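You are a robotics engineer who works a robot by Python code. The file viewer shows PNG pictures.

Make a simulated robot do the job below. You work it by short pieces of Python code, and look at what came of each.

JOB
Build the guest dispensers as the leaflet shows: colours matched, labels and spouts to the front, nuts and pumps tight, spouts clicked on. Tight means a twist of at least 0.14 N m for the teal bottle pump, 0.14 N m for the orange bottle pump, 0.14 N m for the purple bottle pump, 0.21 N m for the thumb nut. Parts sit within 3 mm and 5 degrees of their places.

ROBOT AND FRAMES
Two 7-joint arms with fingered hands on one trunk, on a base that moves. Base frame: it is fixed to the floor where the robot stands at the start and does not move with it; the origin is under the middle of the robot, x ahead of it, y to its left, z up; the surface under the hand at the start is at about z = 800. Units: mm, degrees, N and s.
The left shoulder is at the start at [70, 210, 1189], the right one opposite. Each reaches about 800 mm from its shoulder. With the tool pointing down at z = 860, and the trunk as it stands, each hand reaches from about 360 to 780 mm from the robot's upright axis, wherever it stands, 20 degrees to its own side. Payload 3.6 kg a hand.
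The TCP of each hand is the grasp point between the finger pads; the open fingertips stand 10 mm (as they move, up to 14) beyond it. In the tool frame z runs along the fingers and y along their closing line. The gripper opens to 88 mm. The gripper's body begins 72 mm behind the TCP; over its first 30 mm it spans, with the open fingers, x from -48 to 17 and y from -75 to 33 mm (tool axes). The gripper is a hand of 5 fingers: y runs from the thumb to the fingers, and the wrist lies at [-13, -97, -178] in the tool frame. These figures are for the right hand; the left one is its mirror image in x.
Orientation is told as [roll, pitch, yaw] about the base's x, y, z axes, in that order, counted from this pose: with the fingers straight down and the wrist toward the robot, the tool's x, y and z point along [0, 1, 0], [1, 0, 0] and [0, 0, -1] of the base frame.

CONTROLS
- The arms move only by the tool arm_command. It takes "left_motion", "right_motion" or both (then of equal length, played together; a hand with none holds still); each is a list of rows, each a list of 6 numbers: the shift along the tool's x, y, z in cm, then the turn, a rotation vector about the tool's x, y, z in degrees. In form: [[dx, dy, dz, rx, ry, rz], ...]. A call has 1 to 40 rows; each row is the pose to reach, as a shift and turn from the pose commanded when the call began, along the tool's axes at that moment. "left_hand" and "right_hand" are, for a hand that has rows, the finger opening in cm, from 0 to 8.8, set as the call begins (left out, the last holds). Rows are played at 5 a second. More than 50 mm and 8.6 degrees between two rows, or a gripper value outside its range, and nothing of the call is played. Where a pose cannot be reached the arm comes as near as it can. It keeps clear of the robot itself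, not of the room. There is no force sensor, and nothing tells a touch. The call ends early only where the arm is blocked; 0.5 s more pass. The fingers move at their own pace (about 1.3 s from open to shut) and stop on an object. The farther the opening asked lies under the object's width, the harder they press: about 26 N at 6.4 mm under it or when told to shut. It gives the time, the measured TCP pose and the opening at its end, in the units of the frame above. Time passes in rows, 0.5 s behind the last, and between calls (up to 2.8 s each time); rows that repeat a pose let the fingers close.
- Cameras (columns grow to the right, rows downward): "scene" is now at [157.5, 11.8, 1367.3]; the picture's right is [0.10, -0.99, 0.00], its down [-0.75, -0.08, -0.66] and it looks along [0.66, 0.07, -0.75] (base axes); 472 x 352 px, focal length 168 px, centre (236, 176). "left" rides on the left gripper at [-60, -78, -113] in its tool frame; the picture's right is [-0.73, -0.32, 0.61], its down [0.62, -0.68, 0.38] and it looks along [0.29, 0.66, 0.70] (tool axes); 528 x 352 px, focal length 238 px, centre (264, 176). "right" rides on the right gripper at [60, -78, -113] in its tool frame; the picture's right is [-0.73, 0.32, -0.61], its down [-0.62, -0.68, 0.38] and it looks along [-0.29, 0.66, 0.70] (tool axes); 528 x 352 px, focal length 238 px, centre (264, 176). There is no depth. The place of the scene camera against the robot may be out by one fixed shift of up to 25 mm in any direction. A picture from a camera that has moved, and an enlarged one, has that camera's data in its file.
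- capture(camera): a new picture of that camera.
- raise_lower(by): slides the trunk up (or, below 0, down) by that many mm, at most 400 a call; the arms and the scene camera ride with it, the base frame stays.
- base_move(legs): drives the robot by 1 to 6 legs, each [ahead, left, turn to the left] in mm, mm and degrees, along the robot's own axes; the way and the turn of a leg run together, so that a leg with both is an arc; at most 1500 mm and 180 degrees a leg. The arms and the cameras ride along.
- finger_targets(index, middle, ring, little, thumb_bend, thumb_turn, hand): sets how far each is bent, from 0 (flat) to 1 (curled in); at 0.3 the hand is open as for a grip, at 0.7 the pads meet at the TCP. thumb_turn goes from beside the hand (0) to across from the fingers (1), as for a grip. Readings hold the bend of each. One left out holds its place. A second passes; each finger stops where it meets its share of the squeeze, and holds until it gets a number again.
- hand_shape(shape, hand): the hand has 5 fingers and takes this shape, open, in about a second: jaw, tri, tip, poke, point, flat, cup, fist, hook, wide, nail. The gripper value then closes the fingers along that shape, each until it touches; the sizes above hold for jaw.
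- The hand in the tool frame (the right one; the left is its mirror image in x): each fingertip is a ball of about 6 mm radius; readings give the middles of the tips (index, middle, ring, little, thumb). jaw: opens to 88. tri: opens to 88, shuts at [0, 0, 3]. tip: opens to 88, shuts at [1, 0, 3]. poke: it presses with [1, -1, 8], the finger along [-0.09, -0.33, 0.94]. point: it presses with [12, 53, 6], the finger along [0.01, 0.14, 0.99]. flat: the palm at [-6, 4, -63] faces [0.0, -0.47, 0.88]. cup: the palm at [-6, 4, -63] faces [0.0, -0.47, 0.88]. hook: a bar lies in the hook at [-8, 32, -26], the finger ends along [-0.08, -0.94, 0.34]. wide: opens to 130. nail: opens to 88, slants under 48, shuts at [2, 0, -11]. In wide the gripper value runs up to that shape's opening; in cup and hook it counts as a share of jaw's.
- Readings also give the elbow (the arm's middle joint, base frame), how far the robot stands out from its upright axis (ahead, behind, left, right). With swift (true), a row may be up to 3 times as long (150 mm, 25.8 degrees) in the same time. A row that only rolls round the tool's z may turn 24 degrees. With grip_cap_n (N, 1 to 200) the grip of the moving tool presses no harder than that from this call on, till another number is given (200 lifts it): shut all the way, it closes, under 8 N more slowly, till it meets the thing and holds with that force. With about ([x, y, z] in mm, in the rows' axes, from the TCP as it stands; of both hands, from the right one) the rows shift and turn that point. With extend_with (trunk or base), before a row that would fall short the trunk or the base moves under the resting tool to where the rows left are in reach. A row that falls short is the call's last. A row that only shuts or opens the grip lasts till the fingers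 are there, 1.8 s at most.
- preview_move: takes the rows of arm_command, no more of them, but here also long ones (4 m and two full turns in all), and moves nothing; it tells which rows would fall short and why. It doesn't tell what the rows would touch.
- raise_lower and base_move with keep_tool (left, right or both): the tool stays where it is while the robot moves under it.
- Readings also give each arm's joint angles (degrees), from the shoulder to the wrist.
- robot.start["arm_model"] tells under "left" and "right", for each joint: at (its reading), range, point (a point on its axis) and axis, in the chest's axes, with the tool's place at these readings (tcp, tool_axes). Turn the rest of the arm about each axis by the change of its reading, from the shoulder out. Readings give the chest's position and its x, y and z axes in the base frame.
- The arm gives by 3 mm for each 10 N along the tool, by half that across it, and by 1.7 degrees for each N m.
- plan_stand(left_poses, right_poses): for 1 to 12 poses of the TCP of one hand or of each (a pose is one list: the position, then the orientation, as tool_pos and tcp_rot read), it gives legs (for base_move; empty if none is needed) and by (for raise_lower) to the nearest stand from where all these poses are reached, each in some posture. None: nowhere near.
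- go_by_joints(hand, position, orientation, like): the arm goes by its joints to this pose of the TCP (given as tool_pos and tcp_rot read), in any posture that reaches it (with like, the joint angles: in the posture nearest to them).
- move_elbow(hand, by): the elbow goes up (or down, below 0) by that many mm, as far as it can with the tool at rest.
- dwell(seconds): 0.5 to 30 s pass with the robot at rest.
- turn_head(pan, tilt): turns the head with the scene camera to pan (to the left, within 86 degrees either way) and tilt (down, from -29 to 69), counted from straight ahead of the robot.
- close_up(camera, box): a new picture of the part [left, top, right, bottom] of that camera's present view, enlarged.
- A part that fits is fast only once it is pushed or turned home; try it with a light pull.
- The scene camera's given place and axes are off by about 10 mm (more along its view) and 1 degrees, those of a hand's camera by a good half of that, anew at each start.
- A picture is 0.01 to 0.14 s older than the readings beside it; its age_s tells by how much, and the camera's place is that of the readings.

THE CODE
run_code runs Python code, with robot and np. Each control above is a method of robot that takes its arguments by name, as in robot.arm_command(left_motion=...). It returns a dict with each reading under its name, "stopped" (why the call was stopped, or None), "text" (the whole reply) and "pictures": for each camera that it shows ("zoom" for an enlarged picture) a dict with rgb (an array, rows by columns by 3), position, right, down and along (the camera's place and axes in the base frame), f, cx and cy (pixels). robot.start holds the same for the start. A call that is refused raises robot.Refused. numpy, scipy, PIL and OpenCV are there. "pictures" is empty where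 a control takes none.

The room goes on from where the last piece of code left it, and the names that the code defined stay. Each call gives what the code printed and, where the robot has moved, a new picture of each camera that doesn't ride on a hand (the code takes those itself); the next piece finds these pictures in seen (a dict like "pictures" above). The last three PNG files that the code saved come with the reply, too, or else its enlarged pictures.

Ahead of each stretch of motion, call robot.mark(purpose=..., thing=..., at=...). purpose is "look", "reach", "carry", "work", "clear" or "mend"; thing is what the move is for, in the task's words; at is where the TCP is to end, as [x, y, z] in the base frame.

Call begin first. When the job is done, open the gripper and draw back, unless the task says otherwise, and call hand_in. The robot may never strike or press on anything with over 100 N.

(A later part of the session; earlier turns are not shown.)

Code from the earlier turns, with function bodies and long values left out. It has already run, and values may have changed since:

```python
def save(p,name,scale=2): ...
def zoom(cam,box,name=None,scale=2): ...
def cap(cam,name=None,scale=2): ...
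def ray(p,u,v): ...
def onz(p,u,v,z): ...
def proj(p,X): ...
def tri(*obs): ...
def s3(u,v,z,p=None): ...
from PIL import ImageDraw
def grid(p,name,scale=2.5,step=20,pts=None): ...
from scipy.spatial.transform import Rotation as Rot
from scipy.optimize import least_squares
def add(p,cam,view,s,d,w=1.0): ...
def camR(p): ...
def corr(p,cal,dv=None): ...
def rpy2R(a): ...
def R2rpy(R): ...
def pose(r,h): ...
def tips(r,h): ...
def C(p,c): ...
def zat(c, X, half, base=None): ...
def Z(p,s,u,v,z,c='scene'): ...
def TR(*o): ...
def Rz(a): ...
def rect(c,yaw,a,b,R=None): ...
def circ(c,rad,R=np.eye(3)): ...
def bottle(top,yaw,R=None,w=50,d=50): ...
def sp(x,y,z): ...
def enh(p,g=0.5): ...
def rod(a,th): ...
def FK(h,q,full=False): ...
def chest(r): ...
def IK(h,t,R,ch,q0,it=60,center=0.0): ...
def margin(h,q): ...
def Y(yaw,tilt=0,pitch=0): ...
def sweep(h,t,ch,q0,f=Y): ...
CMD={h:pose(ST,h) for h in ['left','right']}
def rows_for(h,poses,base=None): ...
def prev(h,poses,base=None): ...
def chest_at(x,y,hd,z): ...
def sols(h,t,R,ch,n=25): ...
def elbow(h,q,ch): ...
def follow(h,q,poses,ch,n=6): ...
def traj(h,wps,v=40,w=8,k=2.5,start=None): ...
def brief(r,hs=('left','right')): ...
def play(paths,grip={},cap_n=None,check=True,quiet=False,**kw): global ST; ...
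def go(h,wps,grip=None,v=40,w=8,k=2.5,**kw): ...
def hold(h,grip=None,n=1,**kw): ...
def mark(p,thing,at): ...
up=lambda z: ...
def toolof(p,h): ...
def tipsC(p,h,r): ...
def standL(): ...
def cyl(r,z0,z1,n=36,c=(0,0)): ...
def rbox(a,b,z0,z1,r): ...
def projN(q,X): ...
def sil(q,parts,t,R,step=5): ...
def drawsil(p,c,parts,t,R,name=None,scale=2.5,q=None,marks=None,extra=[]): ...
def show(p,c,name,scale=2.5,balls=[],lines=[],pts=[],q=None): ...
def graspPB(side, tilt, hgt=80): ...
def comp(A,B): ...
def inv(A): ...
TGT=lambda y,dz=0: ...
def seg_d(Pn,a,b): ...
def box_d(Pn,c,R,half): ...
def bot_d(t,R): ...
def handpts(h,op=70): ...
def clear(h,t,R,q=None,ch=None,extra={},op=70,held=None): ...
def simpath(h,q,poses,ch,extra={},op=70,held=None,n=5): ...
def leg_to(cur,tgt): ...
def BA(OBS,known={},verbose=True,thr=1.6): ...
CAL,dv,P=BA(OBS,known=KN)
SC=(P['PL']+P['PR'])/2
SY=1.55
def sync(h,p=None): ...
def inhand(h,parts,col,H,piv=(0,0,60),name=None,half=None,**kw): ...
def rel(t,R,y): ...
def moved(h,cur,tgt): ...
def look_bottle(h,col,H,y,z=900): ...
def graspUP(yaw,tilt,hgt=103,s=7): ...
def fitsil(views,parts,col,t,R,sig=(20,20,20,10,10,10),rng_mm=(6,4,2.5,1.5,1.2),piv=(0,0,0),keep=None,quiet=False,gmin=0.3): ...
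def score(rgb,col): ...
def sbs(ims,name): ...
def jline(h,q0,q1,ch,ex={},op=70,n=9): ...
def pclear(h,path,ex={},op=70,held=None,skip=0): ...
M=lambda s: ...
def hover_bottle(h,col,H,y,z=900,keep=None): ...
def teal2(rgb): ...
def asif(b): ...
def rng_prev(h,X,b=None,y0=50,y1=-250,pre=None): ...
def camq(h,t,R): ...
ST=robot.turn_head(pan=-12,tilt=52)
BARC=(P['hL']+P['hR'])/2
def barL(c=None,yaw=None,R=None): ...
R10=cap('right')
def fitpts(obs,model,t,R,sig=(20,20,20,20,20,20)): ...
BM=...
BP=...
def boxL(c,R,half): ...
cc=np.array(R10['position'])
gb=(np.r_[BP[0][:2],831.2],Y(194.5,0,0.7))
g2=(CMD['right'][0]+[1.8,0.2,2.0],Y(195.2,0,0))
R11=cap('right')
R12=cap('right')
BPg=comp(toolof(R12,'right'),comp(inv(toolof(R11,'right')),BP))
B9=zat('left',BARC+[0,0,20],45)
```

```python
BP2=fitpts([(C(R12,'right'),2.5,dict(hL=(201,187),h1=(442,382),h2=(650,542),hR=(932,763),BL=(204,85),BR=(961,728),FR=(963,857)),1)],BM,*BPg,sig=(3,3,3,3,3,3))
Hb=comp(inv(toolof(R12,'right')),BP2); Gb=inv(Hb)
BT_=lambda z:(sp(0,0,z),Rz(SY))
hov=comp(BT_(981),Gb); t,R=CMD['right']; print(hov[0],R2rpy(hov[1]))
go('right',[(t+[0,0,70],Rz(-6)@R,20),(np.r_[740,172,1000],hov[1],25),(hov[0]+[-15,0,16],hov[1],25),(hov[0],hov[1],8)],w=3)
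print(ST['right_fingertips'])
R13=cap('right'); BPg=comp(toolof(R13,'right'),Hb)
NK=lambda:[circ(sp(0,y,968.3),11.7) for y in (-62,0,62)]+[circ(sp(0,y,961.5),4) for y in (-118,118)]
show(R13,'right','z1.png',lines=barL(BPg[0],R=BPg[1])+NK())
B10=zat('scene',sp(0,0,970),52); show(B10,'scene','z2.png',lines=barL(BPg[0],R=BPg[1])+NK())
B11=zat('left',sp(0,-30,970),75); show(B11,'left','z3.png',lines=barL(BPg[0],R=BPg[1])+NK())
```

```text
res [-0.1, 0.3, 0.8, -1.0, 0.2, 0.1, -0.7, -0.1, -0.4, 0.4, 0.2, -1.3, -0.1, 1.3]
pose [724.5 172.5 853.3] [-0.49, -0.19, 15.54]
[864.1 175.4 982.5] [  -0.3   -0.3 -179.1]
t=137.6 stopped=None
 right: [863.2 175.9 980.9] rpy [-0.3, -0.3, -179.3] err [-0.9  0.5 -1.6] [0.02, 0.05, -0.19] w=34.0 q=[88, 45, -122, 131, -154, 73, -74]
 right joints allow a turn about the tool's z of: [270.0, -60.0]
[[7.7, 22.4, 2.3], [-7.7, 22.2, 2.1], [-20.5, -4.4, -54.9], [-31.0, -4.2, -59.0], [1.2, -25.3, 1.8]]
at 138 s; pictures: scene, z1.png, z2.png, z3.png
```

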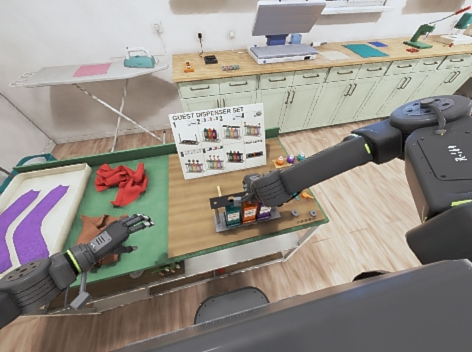

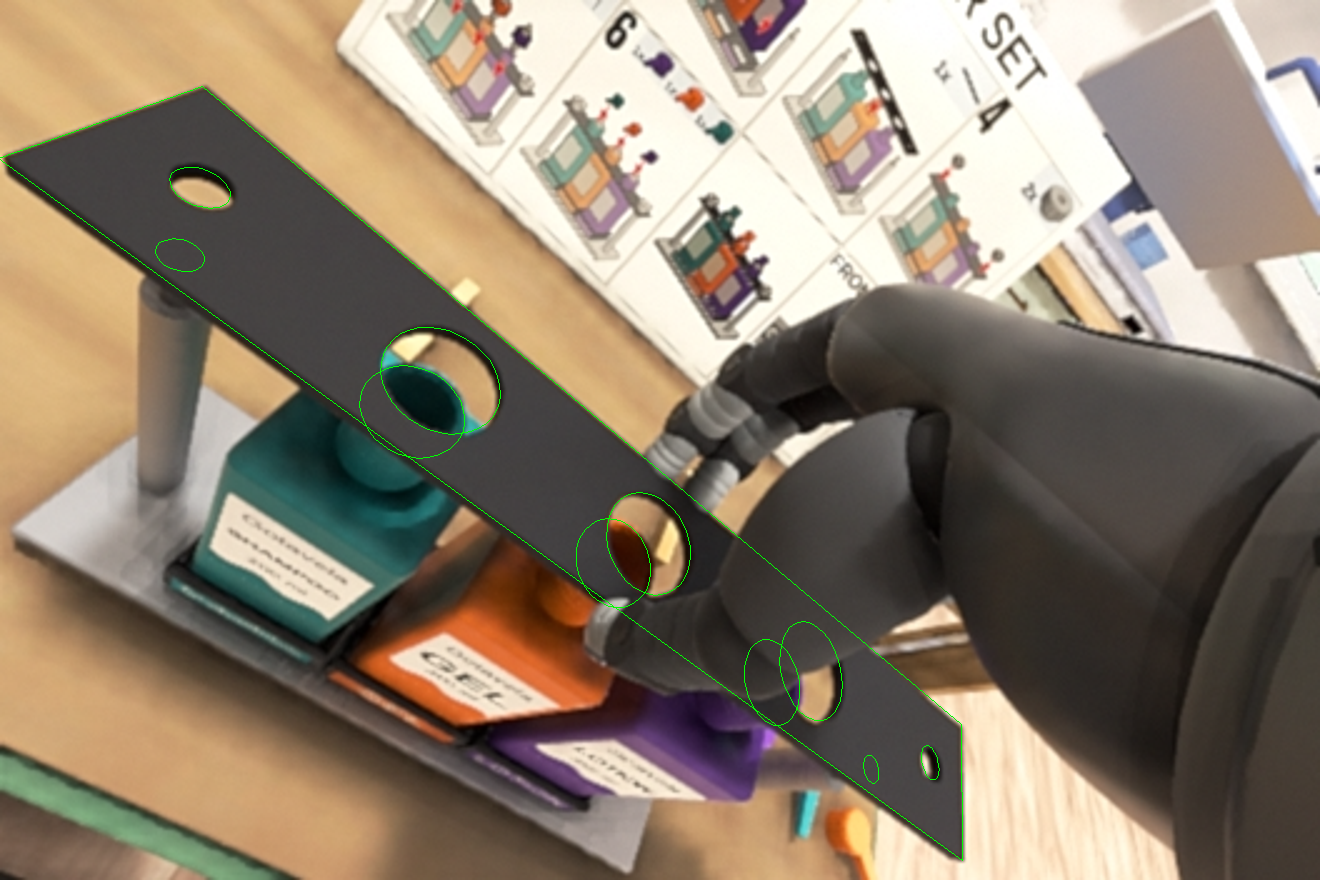

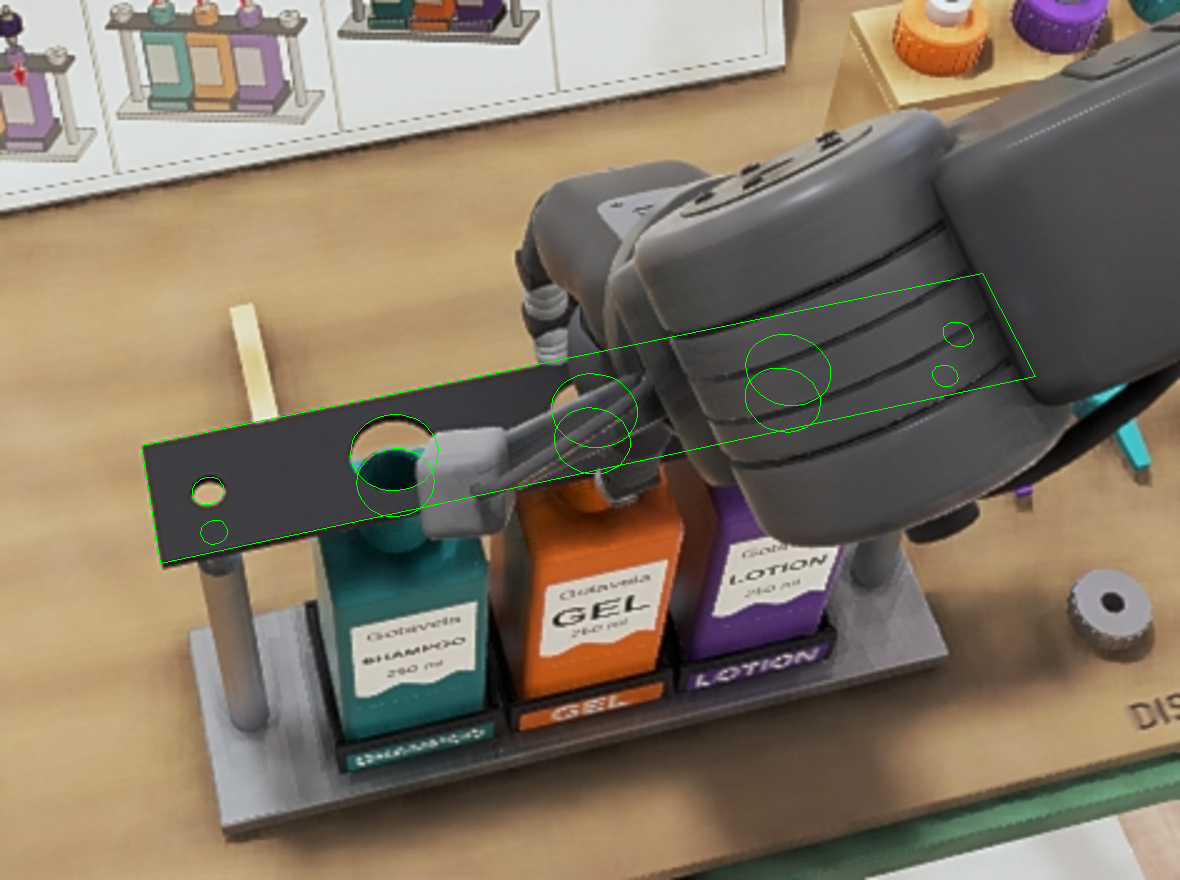

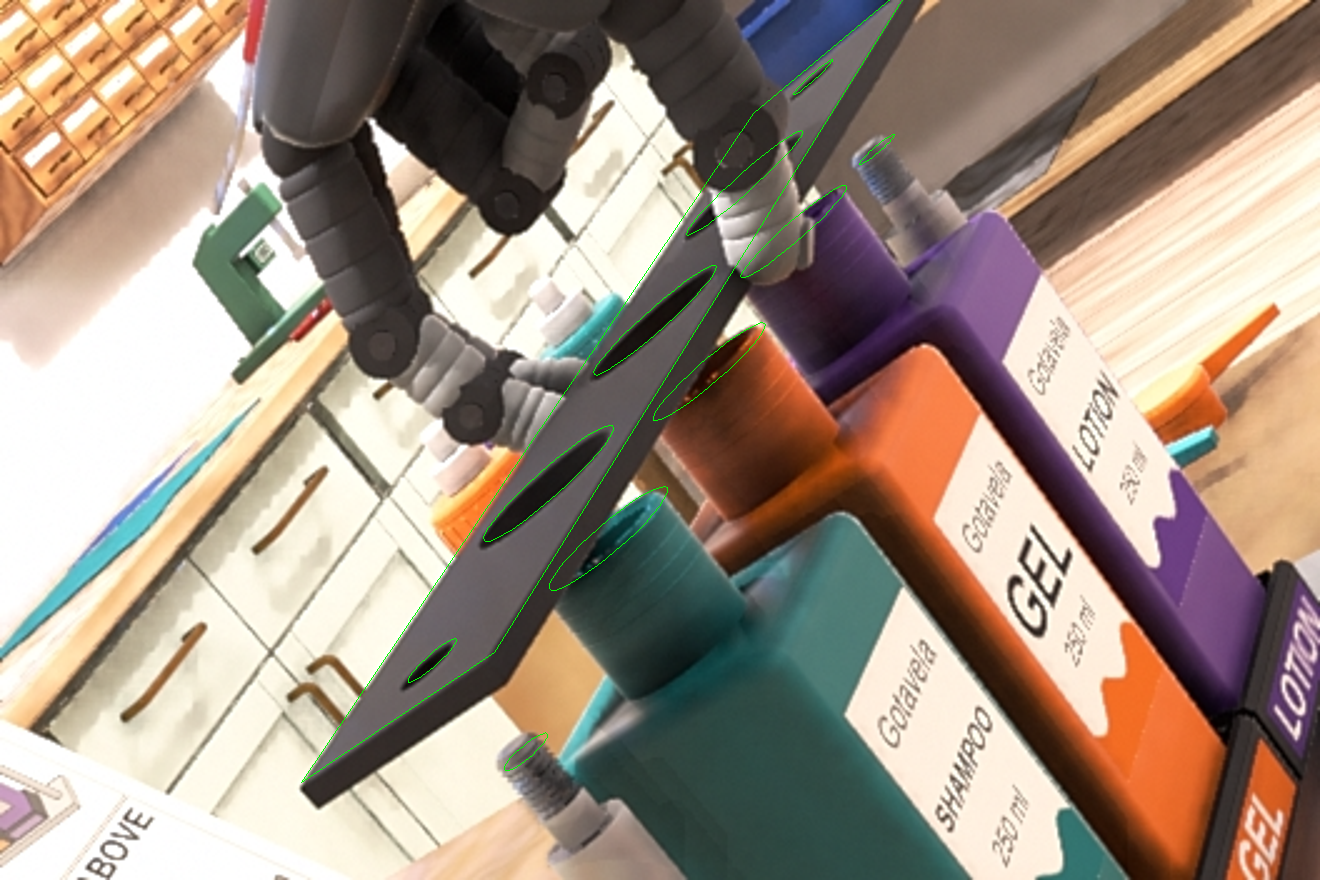

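```python
SM=dict(PL=(0,-118,961.5),PR=(0,118,961.5),cFL=(37.7,-134.5,823.3),cFR=(37.7,134.5,823.3),cBL=(-37.7,-134.5,823.3),cBR=(-37.7,134.5,823.3))
def relfit(views,model,t,R,sig=(3,3,3,2,2,2),ssig=(0.6,0.6,0.3)):
    # views: (p,cam,scale,object picks,stand picks,weight); returns object pose in the stand frame, stand pose
    t0,R0_=np.array(t,float),R; n=len(views)
    def T(x): return (t0+x[:3],Rot.from_rotvec(np.radians(x[3:6])).as_matrix()@R0_),(SC+[x[6],x[7],0],Rz(SY+x[8]))
    def res(x):
        O,S=T(x); out=[]
        for i,(p,c,s,do,ds,w) in enumerate(views):
            d=x[9+6*i:15+6*i]; q=corr(p,CAL[c],d)
            for k,uv in do.items(): out.append((proj(q,O[0]+O[1]@np.array(model[k],float))*s-uv)/1.8*w)
            for k,uv in ds.items(): out.append((proj(q,S[0]+S[1]@np.array(SM[k],float))*s-uv)/1.8*w)
            out.append(d/([.4]*3+[.05]*3 if c=='scene' else [.8]*3+[.13]*3))
        return np.concatenate(out+[x[:6]/np.array(sig),x[6:9]/np.array(ssig)])
    s=least_squares(res,np.zeros(9+6*n)); O,S=T(s.x); Rl=comp(inv(S),O); sd=np.sqrt(np.diag(np.linalg.inv(s.jac.T@s.jac)))
    print('max res',np.abs(s.fun).max().round(1),'stand shift',s.x[6:9].round(2).tolist(),'| obj in stand',Rl[0].round(2).tolist(),Rot.from_matrix(Rl[1]).as_euler('xyz',degrees=True).round(2).tolist(),'sd',sd[:6].round(2).tolist())
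    return Rl
print(comp(inv(BT_(0)),BPg)[0],Rot.from_matrix(BPg[1]).as_euler('xyz',degrees=True))
Rl=relfit([(R13,'right',2.5,dict(hL=(201,187),h1=(442,382),h2=(650,543),hR=(931,763),BL=(205,86),BR=(961,727),FR=(963,858)),dict(cFL=(15,531),cFR=(628,868),cBL=(206,386)),1),
 (B10,'scene',2.5,dict(hL=(208,491),h1=(394,452),BL=(143,446),FL=(161,563)),dict(cFL=(222,828),cFR=(946,653),cBL=(190,632)),1),
 (B11,'left',2.5,dict(hL=(428,664),h1=(544,486),h2=(651,322),BL=(301,782),FL=(492,654)),dict(PL=(519,750),PR=(869,151)),.7)],BM,*BPg)
```

```text
[ -2.4   0.6 981.8] [0.1 0.2 1.4]
max res 1.4 stand shift [-0.54, 0.27, 0.13] | obj in stand [-1.69, 0.15, 981.42] [0.06, 0.25, -0.31] sd [0.44, 0.4, 0.36, 0.13, 0.57, 0.13]
at 138 s; pictures: none, as the robot has not moved
```

```python
def refine(p,c,s,picks,sig=None):
    def res(d):
        q=corr(p,CAL[c],d); return np.concatenate([(proj(q,sp(*SM[k]))*s-uv)/1.5 for k,uv in picks.items()]+[d/(sig or ([.4]*3+[.05]*3 if c=='scene' else [.8]*3+[.13]*3))])
    s_=least_squares(res,np.zeros(6)); q=corr(p,CAL[c],s_.x); return {k:q[k] for k in ('position','right','down','along')}
SC=SC+[-0.45,0.25,0]; SY=SY+0.1
FIX={'scene':refine(B10,'scene',2.5,dict(cFL=(222,828),cFR=(946,653),cBL=(190,632))),'left':refine(B11,'left',2.5,dict(PL=(519,750),PR=(869,151)))}
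def Q(p,c): return {**p,**FIX[c]}
BAR=[np.array([[x,y,z] for x in(-20,20) for y in (-135,135) for z in (0,-5.)])]
dark=lambda rgb: np.clip((150-rgb.max(-1))/70,0,1)
def barnow(guess,draw=True):
    ps=zat('scene',sp(0,-60,965),40); pl=zat('left',sp(0,-20,965),85)
    t,R,mk=fitsil([(ps,'scene',Q(ps,'scene')),(pl,'left',Q(pl,'left'))],BAR,dark,*guess,sig=(2,2,2,.5,1,.5),rng_mm=(2.5,1.5,1.0),gmin=0.3)
    Rl=comp(inv(BT_(0)),(t,R)); print('bar in stand',Rl[0].round(2).tolist(),Rot.from_matrix(Rl[1]).as_euler('xyz',degrees=True).round(2).tolist())
    if draw:
        for i,(p,c) in enumerate([(ps,'scene'),(pl,'left')]):
            im=show(p,c,None,lines=barL(t,R=R)+NK(),q=Q(p,c)); d=ImageDraw.Draw(im)
            for u in mk[i]: d.ellipse([u[0]*2.5-1.5,u[1]*2.5-1.5,u[0]*2.5+1.5,u[1]*2.5+1.5],fill=(255,0,0))
            im.save(f'z{i+1}.png')
    return t,R
cur=comp(BT_(0),Rl); cur=barnow(cur,False)
cur=comp(BT_(0),Rl)
a=moved('right',cur,BT_(975.5)); go('right',[a],v=3,k=1.5)
cur=barnow(BT_(975.5))
```

```text
fit n [72, 106] inl 0.93 x [-0.8  0.4 -0.8 -0.1 -1.5  0. ] sd [0.28, 0.23, 0.16, 0.08, 0.28, 0.16]
bar in stand [-2.48, 0.58, 980.65] [-0.07, -1.24, -0.31]
t=138.7 stopped=None
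 right: [865.5 177.1 975.5] rpy [-0.3, 0.3, -178.7] err [-0.3  1.8 -1.1] [0.08, -0.3, 0.1] w=34.0 q=[87, 45, -122, 131, -155, 72, -75]
 right joints allow a turn about the tool's z of: [270.0, -60.0]
fit n [73, 103] inl 0.96 x [-0.2  0.5 -0.8 -0.1 -1.6  0.2] sd [0.22, 0.23, 0.13, 0.07, 0.32, 0.12]
bar in stand [-0.23, 0.5, 974.67] [-0.16, -1.6, 0.2]
at 139 s; pictures: scene, z1.png, z2.png
```

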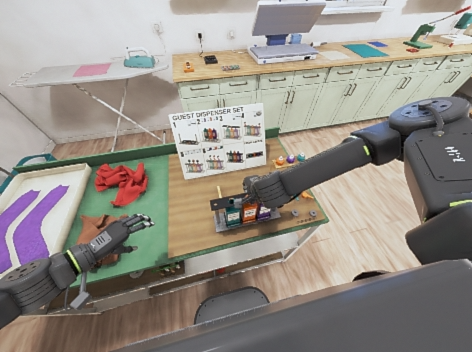

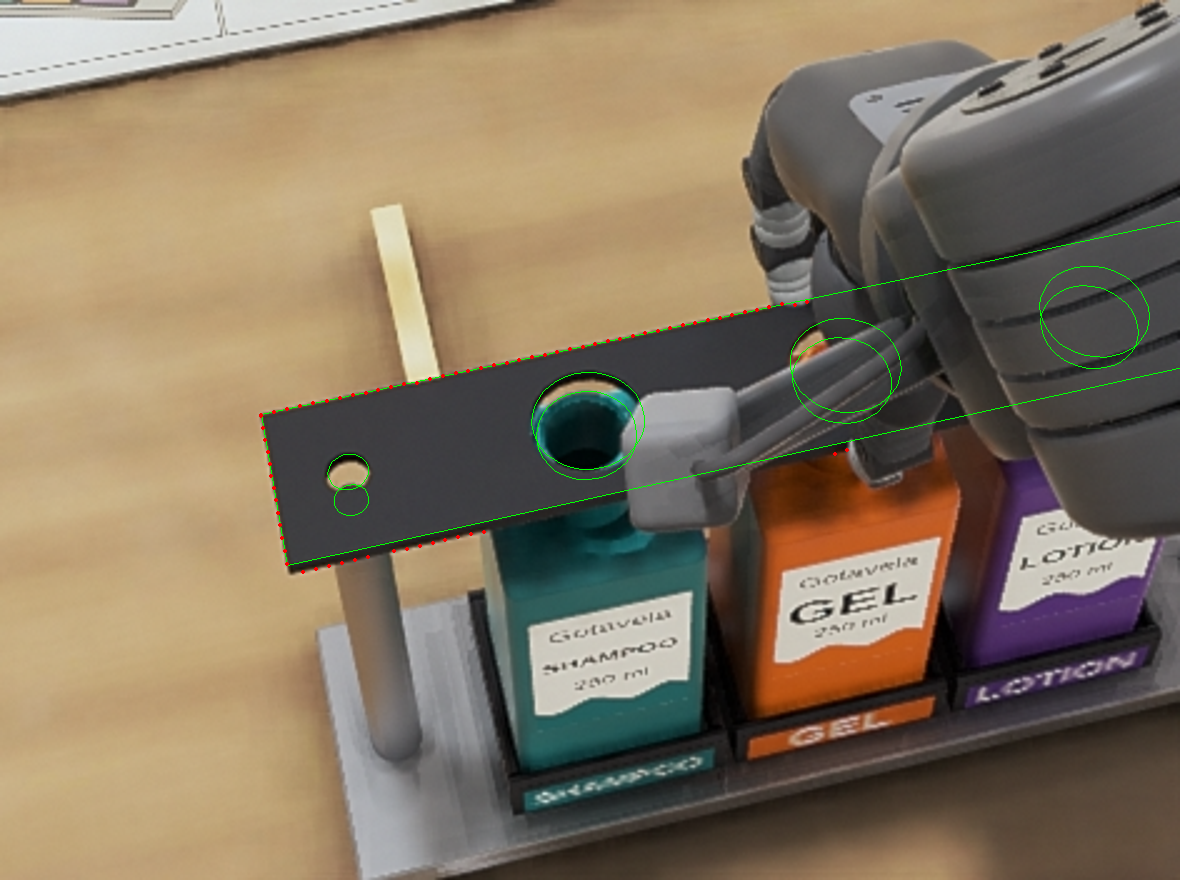

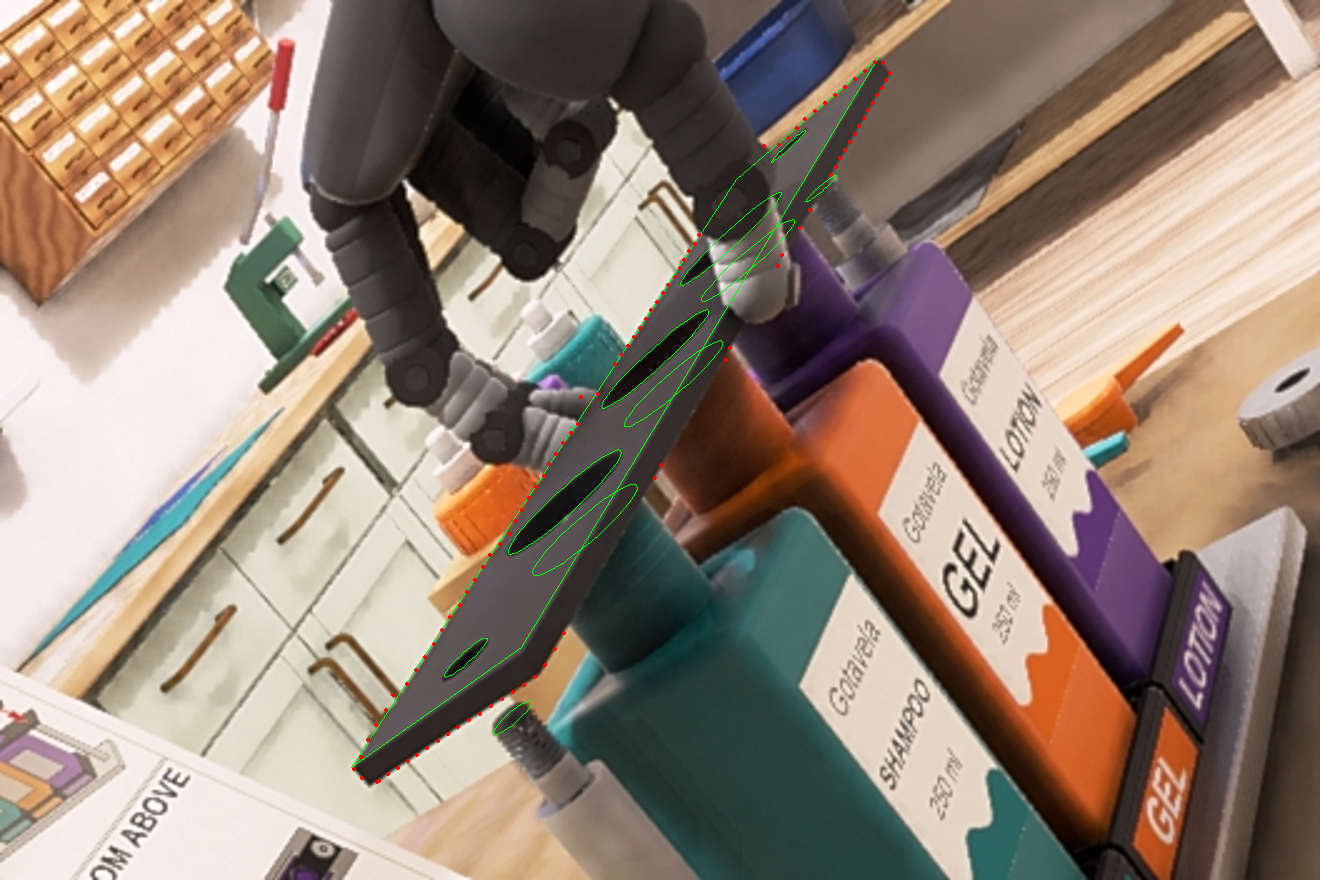

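```python
def stepbar(cur,z,bias=(0.4,-0.2),gain=0.8,v=3):
    Rl=comp(inv(BT_(0)),cur); yaw=Rot.from_matrix(Rl[1]).as_euler('xyz',degrees=True)[2]
    d=Rz(SY)@[-(Rl[0][0]+bias[0])*gain,-(Rl[0][1]+bias[1])*gain,z-Rl[0][2]]
    t,R=CMD['right']; go('right',[(t+d,Rz(-yaw*gain)@R)],v=v,k=1.5)
    return barnow((cur[0]+d,Rz(-yaw*gain)@cur[1]))
cur=stepbar(cur,967.8)
```

```text
t=140.2 stopped=None
 right: [865.5 176.1 968.7] rpy [-0.3, 0.4, -178.7] err [-0.2  1.  -1. ] [0.08, -0.4, 0.26] w=34.0 q=[86, 44, -122, 130, -156, 72, -74]
 right joints allow a turn about the tool's z of: [270.0, -60.0]
fit n [76, 101] inl 0.92 x [ 0.9  0.1  0.4 -0.2 -0.2  0.1] sd [0.24, 0.24, 0.16, 0.09, 0.31, 0.13]
bar in stand [0.54, 0.29, 968.22] [-0.33, -1.79, 0.18]
at 140 s; pictures: scene, z1.png, z2.png
```

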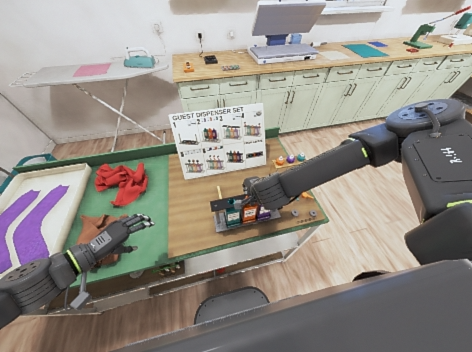

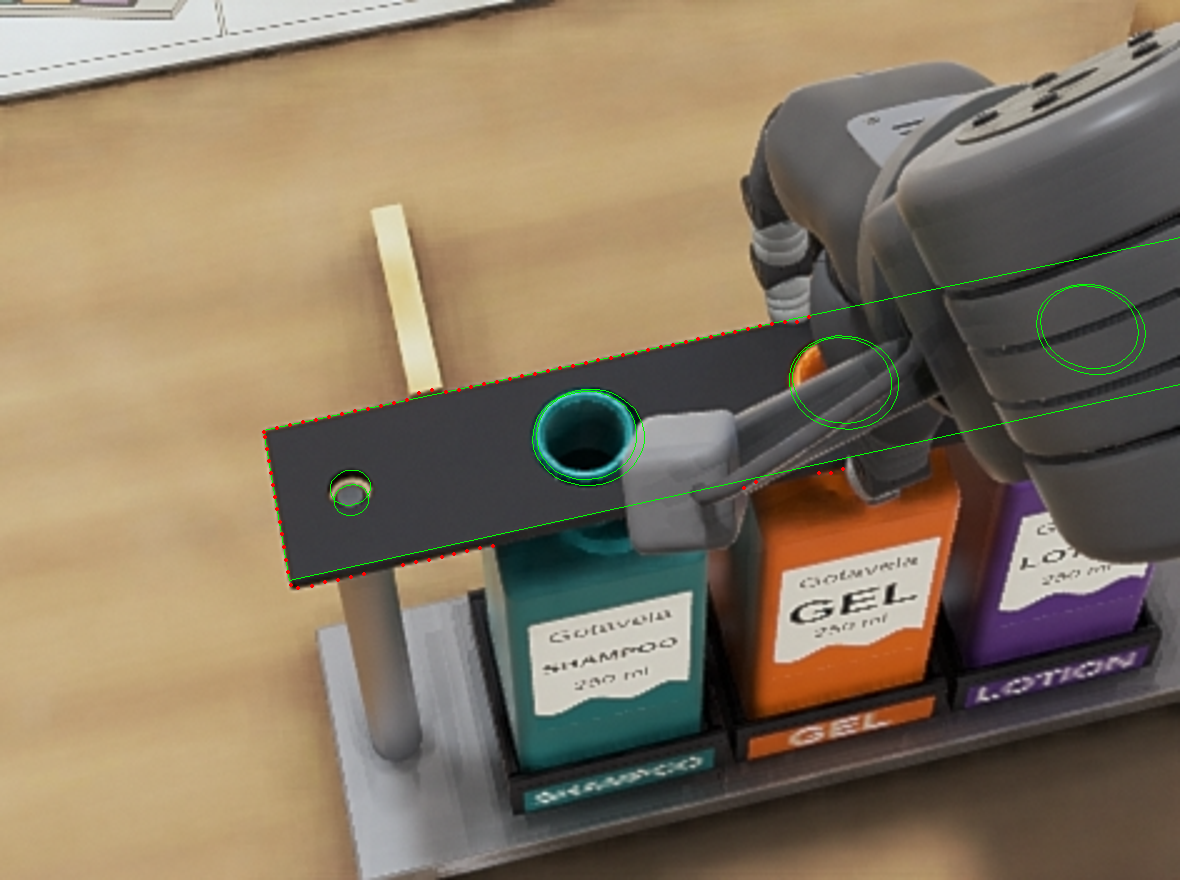

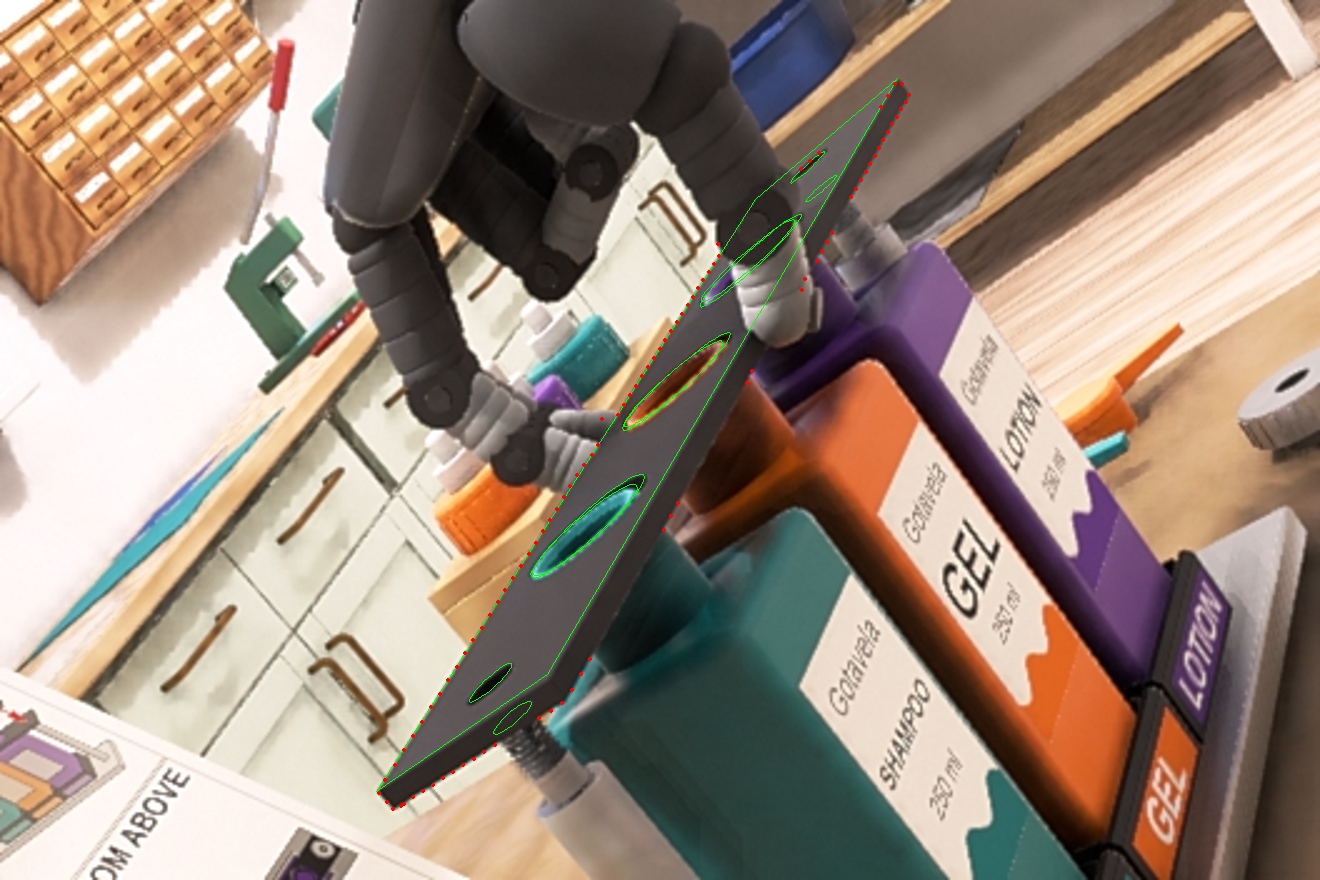

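```python
cur=stepbar(cur,960,bias=(0.3,-0.1),v=2.5)
```

```text
t=141.6 stopped=None
 right: [863.7 176.1 961.3] rpy [-0.2, 0.3, -179.0] err [-1.3  1.2 -0.2] [-0.02, -0.3, 0.11] w=34.0 q=[85, 44, -122, 129, -156, 72, -74]
 right joints allow a turn about the tool's z of: [280.0, -60.0]
fit n [74, 87] inl 0.83 x [-1.  -0.3  0.4 -0.1 -0.2 -0.2] sd [0.27, 0.24, 0.21, 0.1, 0.41, 0.15]
bar in stand [-1.18, -0.11, 960.36] [-0.41, -2.0, -0.15]
at 142 s; pictures: scene, z1.png, z2.png
```

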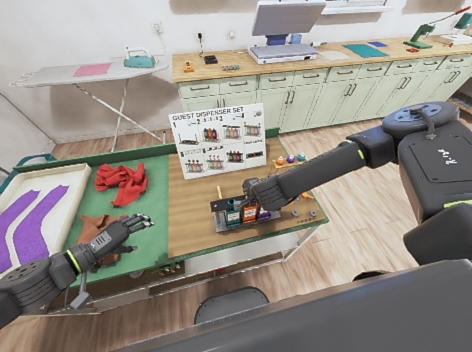

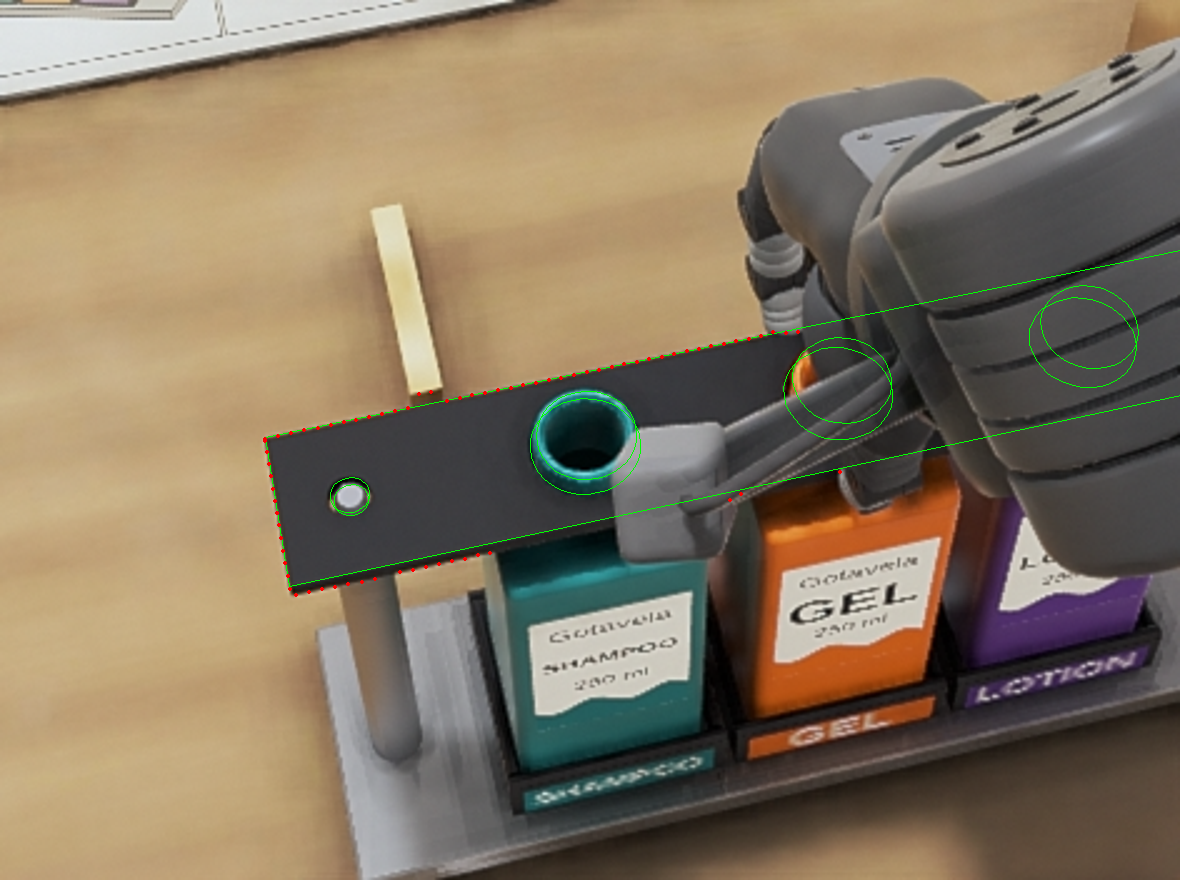

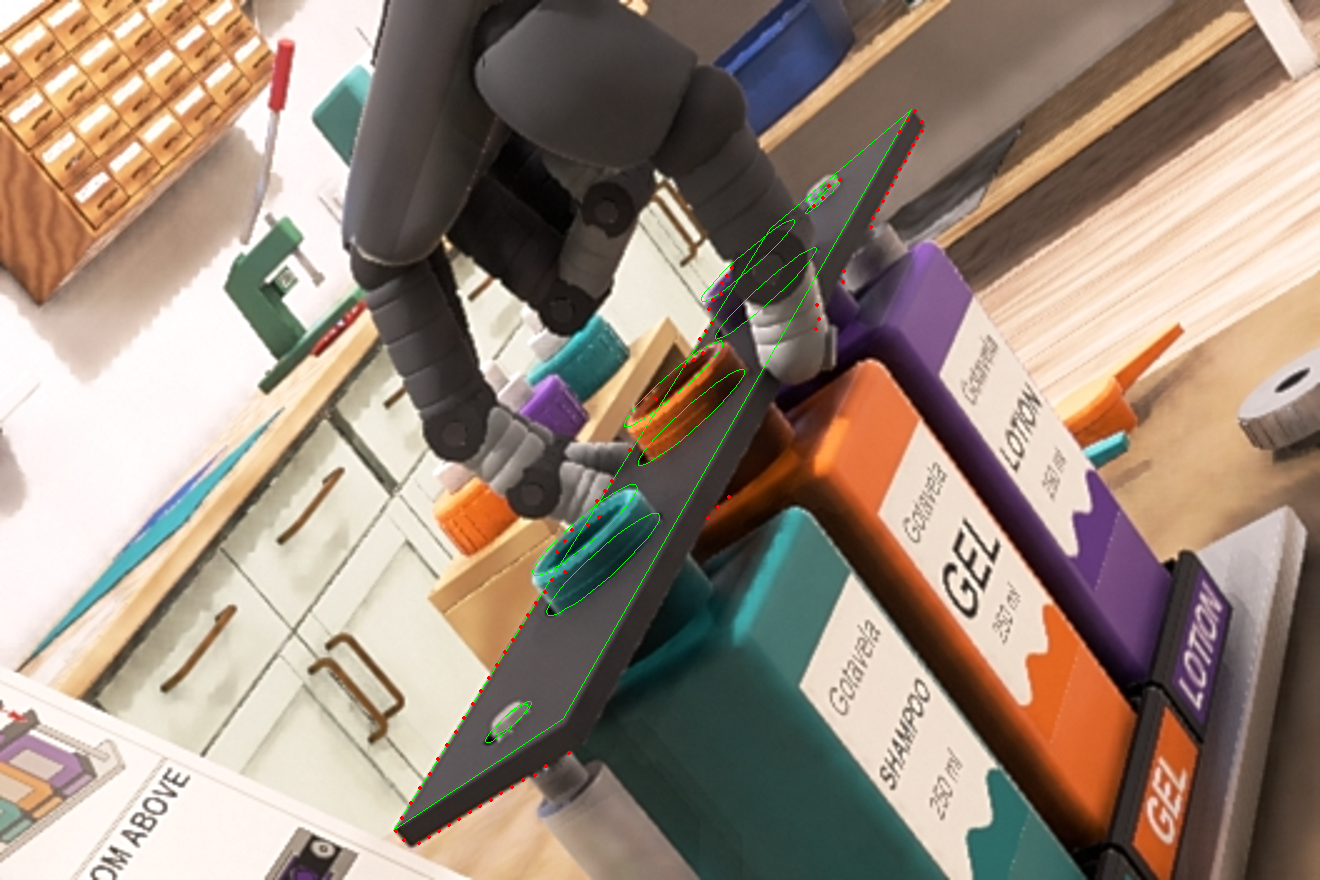

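```python
t,R=CMD['right']
go('right',[(t+[0.5,0,-7.5],R)],v=3,k=1.5,quiet=True)
mark('clear','bar',t+up(45))
hold('right',grip=56,n=2,quiet=True)
sync('right'); t,R=CMD['right']; nA=P['nA']; nB=P['nB']
pth=traj('right',[(t+up(45),R,20),(np.array([885,330,1000]),Y(184)),(nA+up(90),Y(185)),(nA+up(32),Y(185),18)])
play({'right':pth[:3]},quiet=True)
mark('reach','thumb nut',nA+up(-3))
play({'right':pth[3:]},{'right':46})
cur=barnow(BT_(949.5))
R14=cap('right'); N1=zat('right',nA,50,R14); show(N1,'right','z3.png',lines=[circ(nA,14),circ(nA,3.7),circ(nA-up(11),14),circ(nA-up(16),9)])
```

```text
t=150.0 stopped=None
 right: [896.5 377.2 857.5] rpy [0.3, -0.1, -174.9] err [ 0.5  1.5 -2.7] [-0.31, 0.07, 0.1] w=45.9 q=[-9, 68, -32, 113, -164, 36, -125]
 right joints allow a turn about the tool's z of: [10.0, -20.0]
fit n [146, 80] inl 0.69 x [-0.7 -0.9 -0.6  0.2  0.9  0. ] sd [0.19, 0.26, 0.22, 0.13, 0.5, 0.12]
bar in stand [-0.68, -0.89, 948.88] [0.18, 0.91, 0.02]
at 150 s; pictures: scene, z1.png, z2.png, z3.png
```

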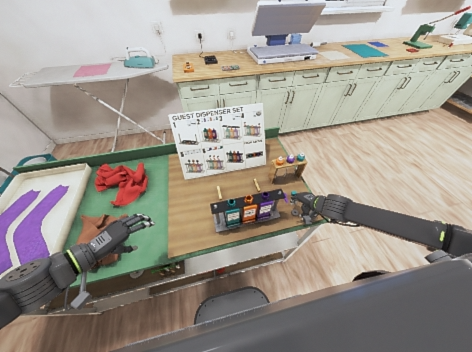

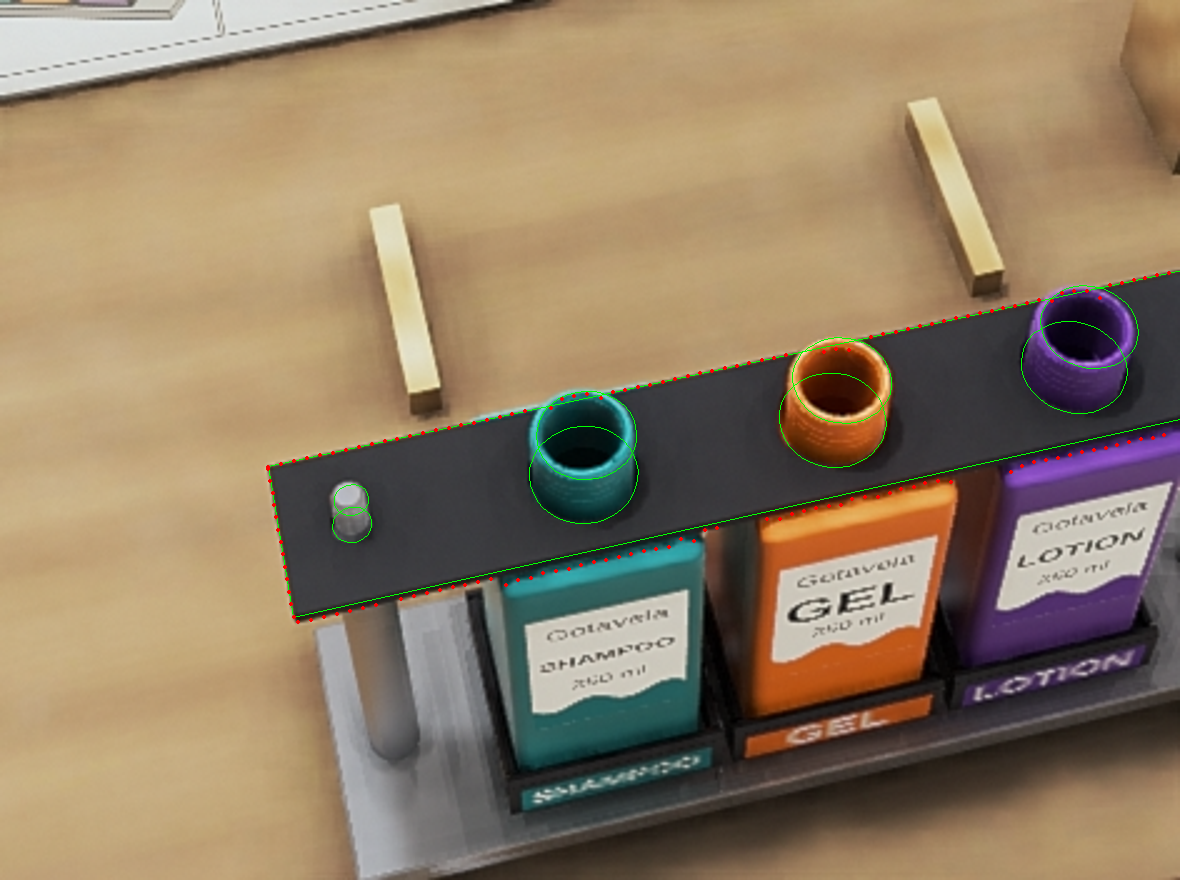

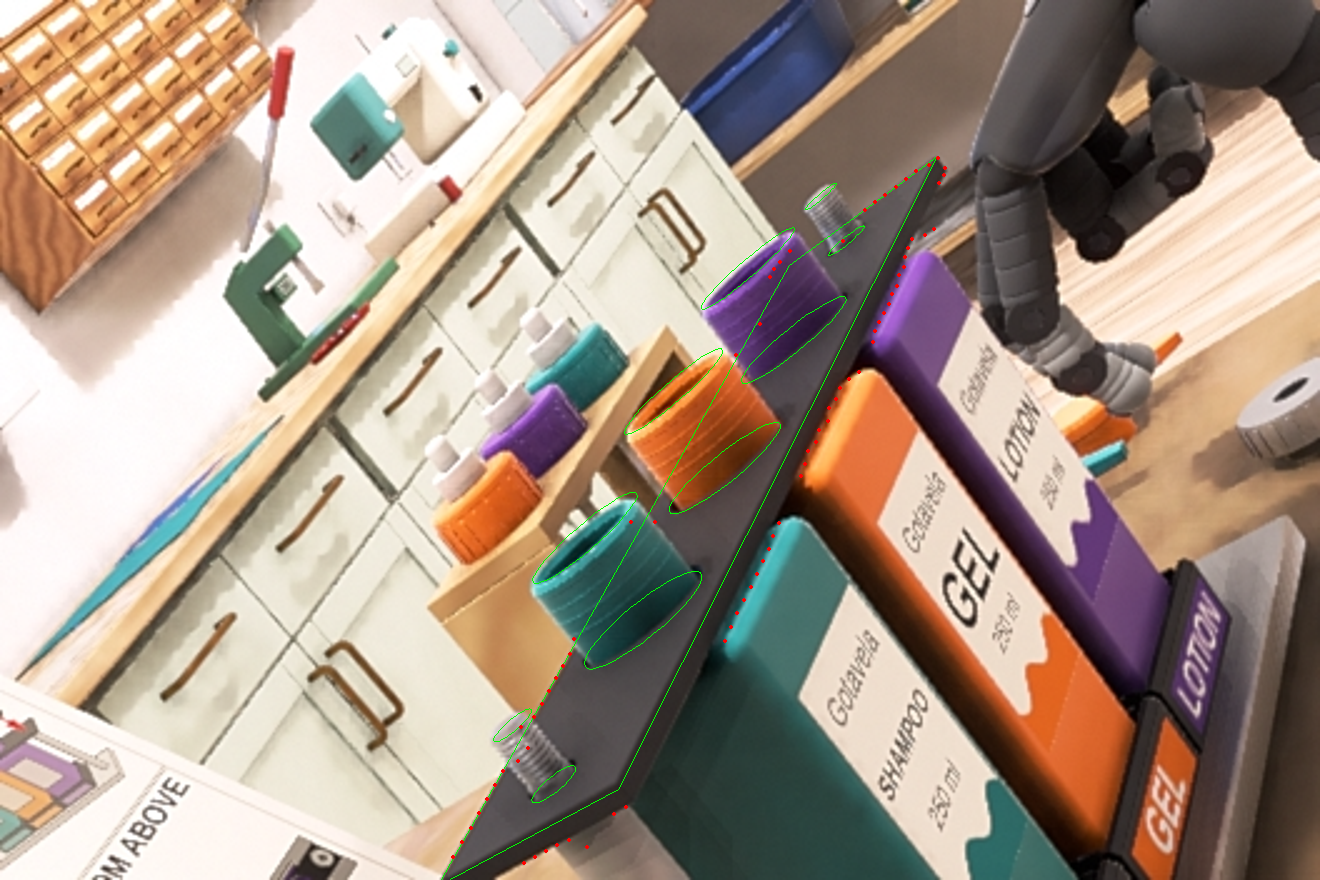

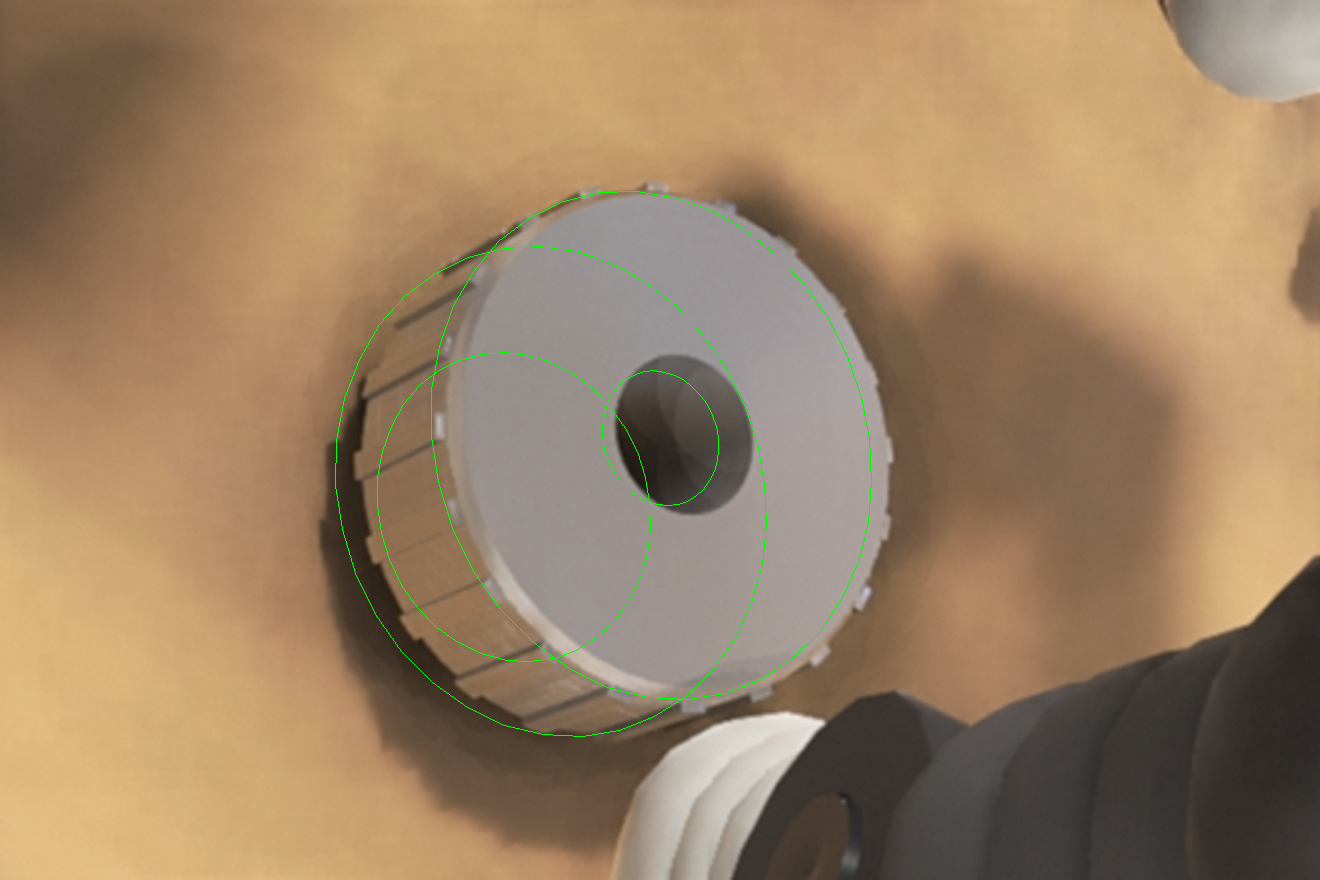

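```python
X=Z(N1,2.5,684,434,828.2,'right'); print(X,nA,sync('right',R14),toolof(R14,'right')[0])
gn=(np.r_[(X[:2]+nA[:2])/2,826.0],Y(185))
print(prev('right',traj('right',[gn,(gn[0]+up(150),Y(190)),(sp(0,-118,1000),Y(220)),(sp(0,-118,975),Y(225))])+[(sp(0,-118,975),Y(225-a)) for a in range(15,211,15)][:0]))
go('right',[gn],v=9,k=2)
R15=cap('right'); N1=zat('right',nA,60,R15); show(N1,'right','z1.png',lines=[circ(nA,14),circ(nA,4.4),circ(nA-up(10),14)],balls=[(x,5) for x in tips(ST,'right')])
print(tips(ST,'right')[[0,1,4]],toolof(R15,'right')[0])
```

```text
[894.9 376.7 828.2] [896.  375.7 828.2] [ 0.3  1.2 -1.7] [896.2 376.5 859.6]
every row is in reach
right fingertips at the last pose, as now bent (base frame): [[853.0, 30.0, 972.0], [843.0, 41.0, 972.0], [858.0, 75.0, 1021.0], [852.0, 82.0, 1027.0], [889.0, 76.0, 972.0]]
t=151.6 stopped=None
 right: [893.9 376.4 824.9] rpy [-0.1, 0.1, -174.9] err [-1.5  0.2 -1.1] [0.11, -0.09, 0.1] w=45.9 q=[-10, 61, -31, 106, -164, 35, -131]
 right joints allow a turn about the tool's z of: [0.0, -20.0]
[[865.7 366.4 821.3]
 [863.8 381.6 821.4]
 [923.8 378.6 822.5]] [894.6 377.  825.8]
at 152 s; pictures: scene, z1.png
```

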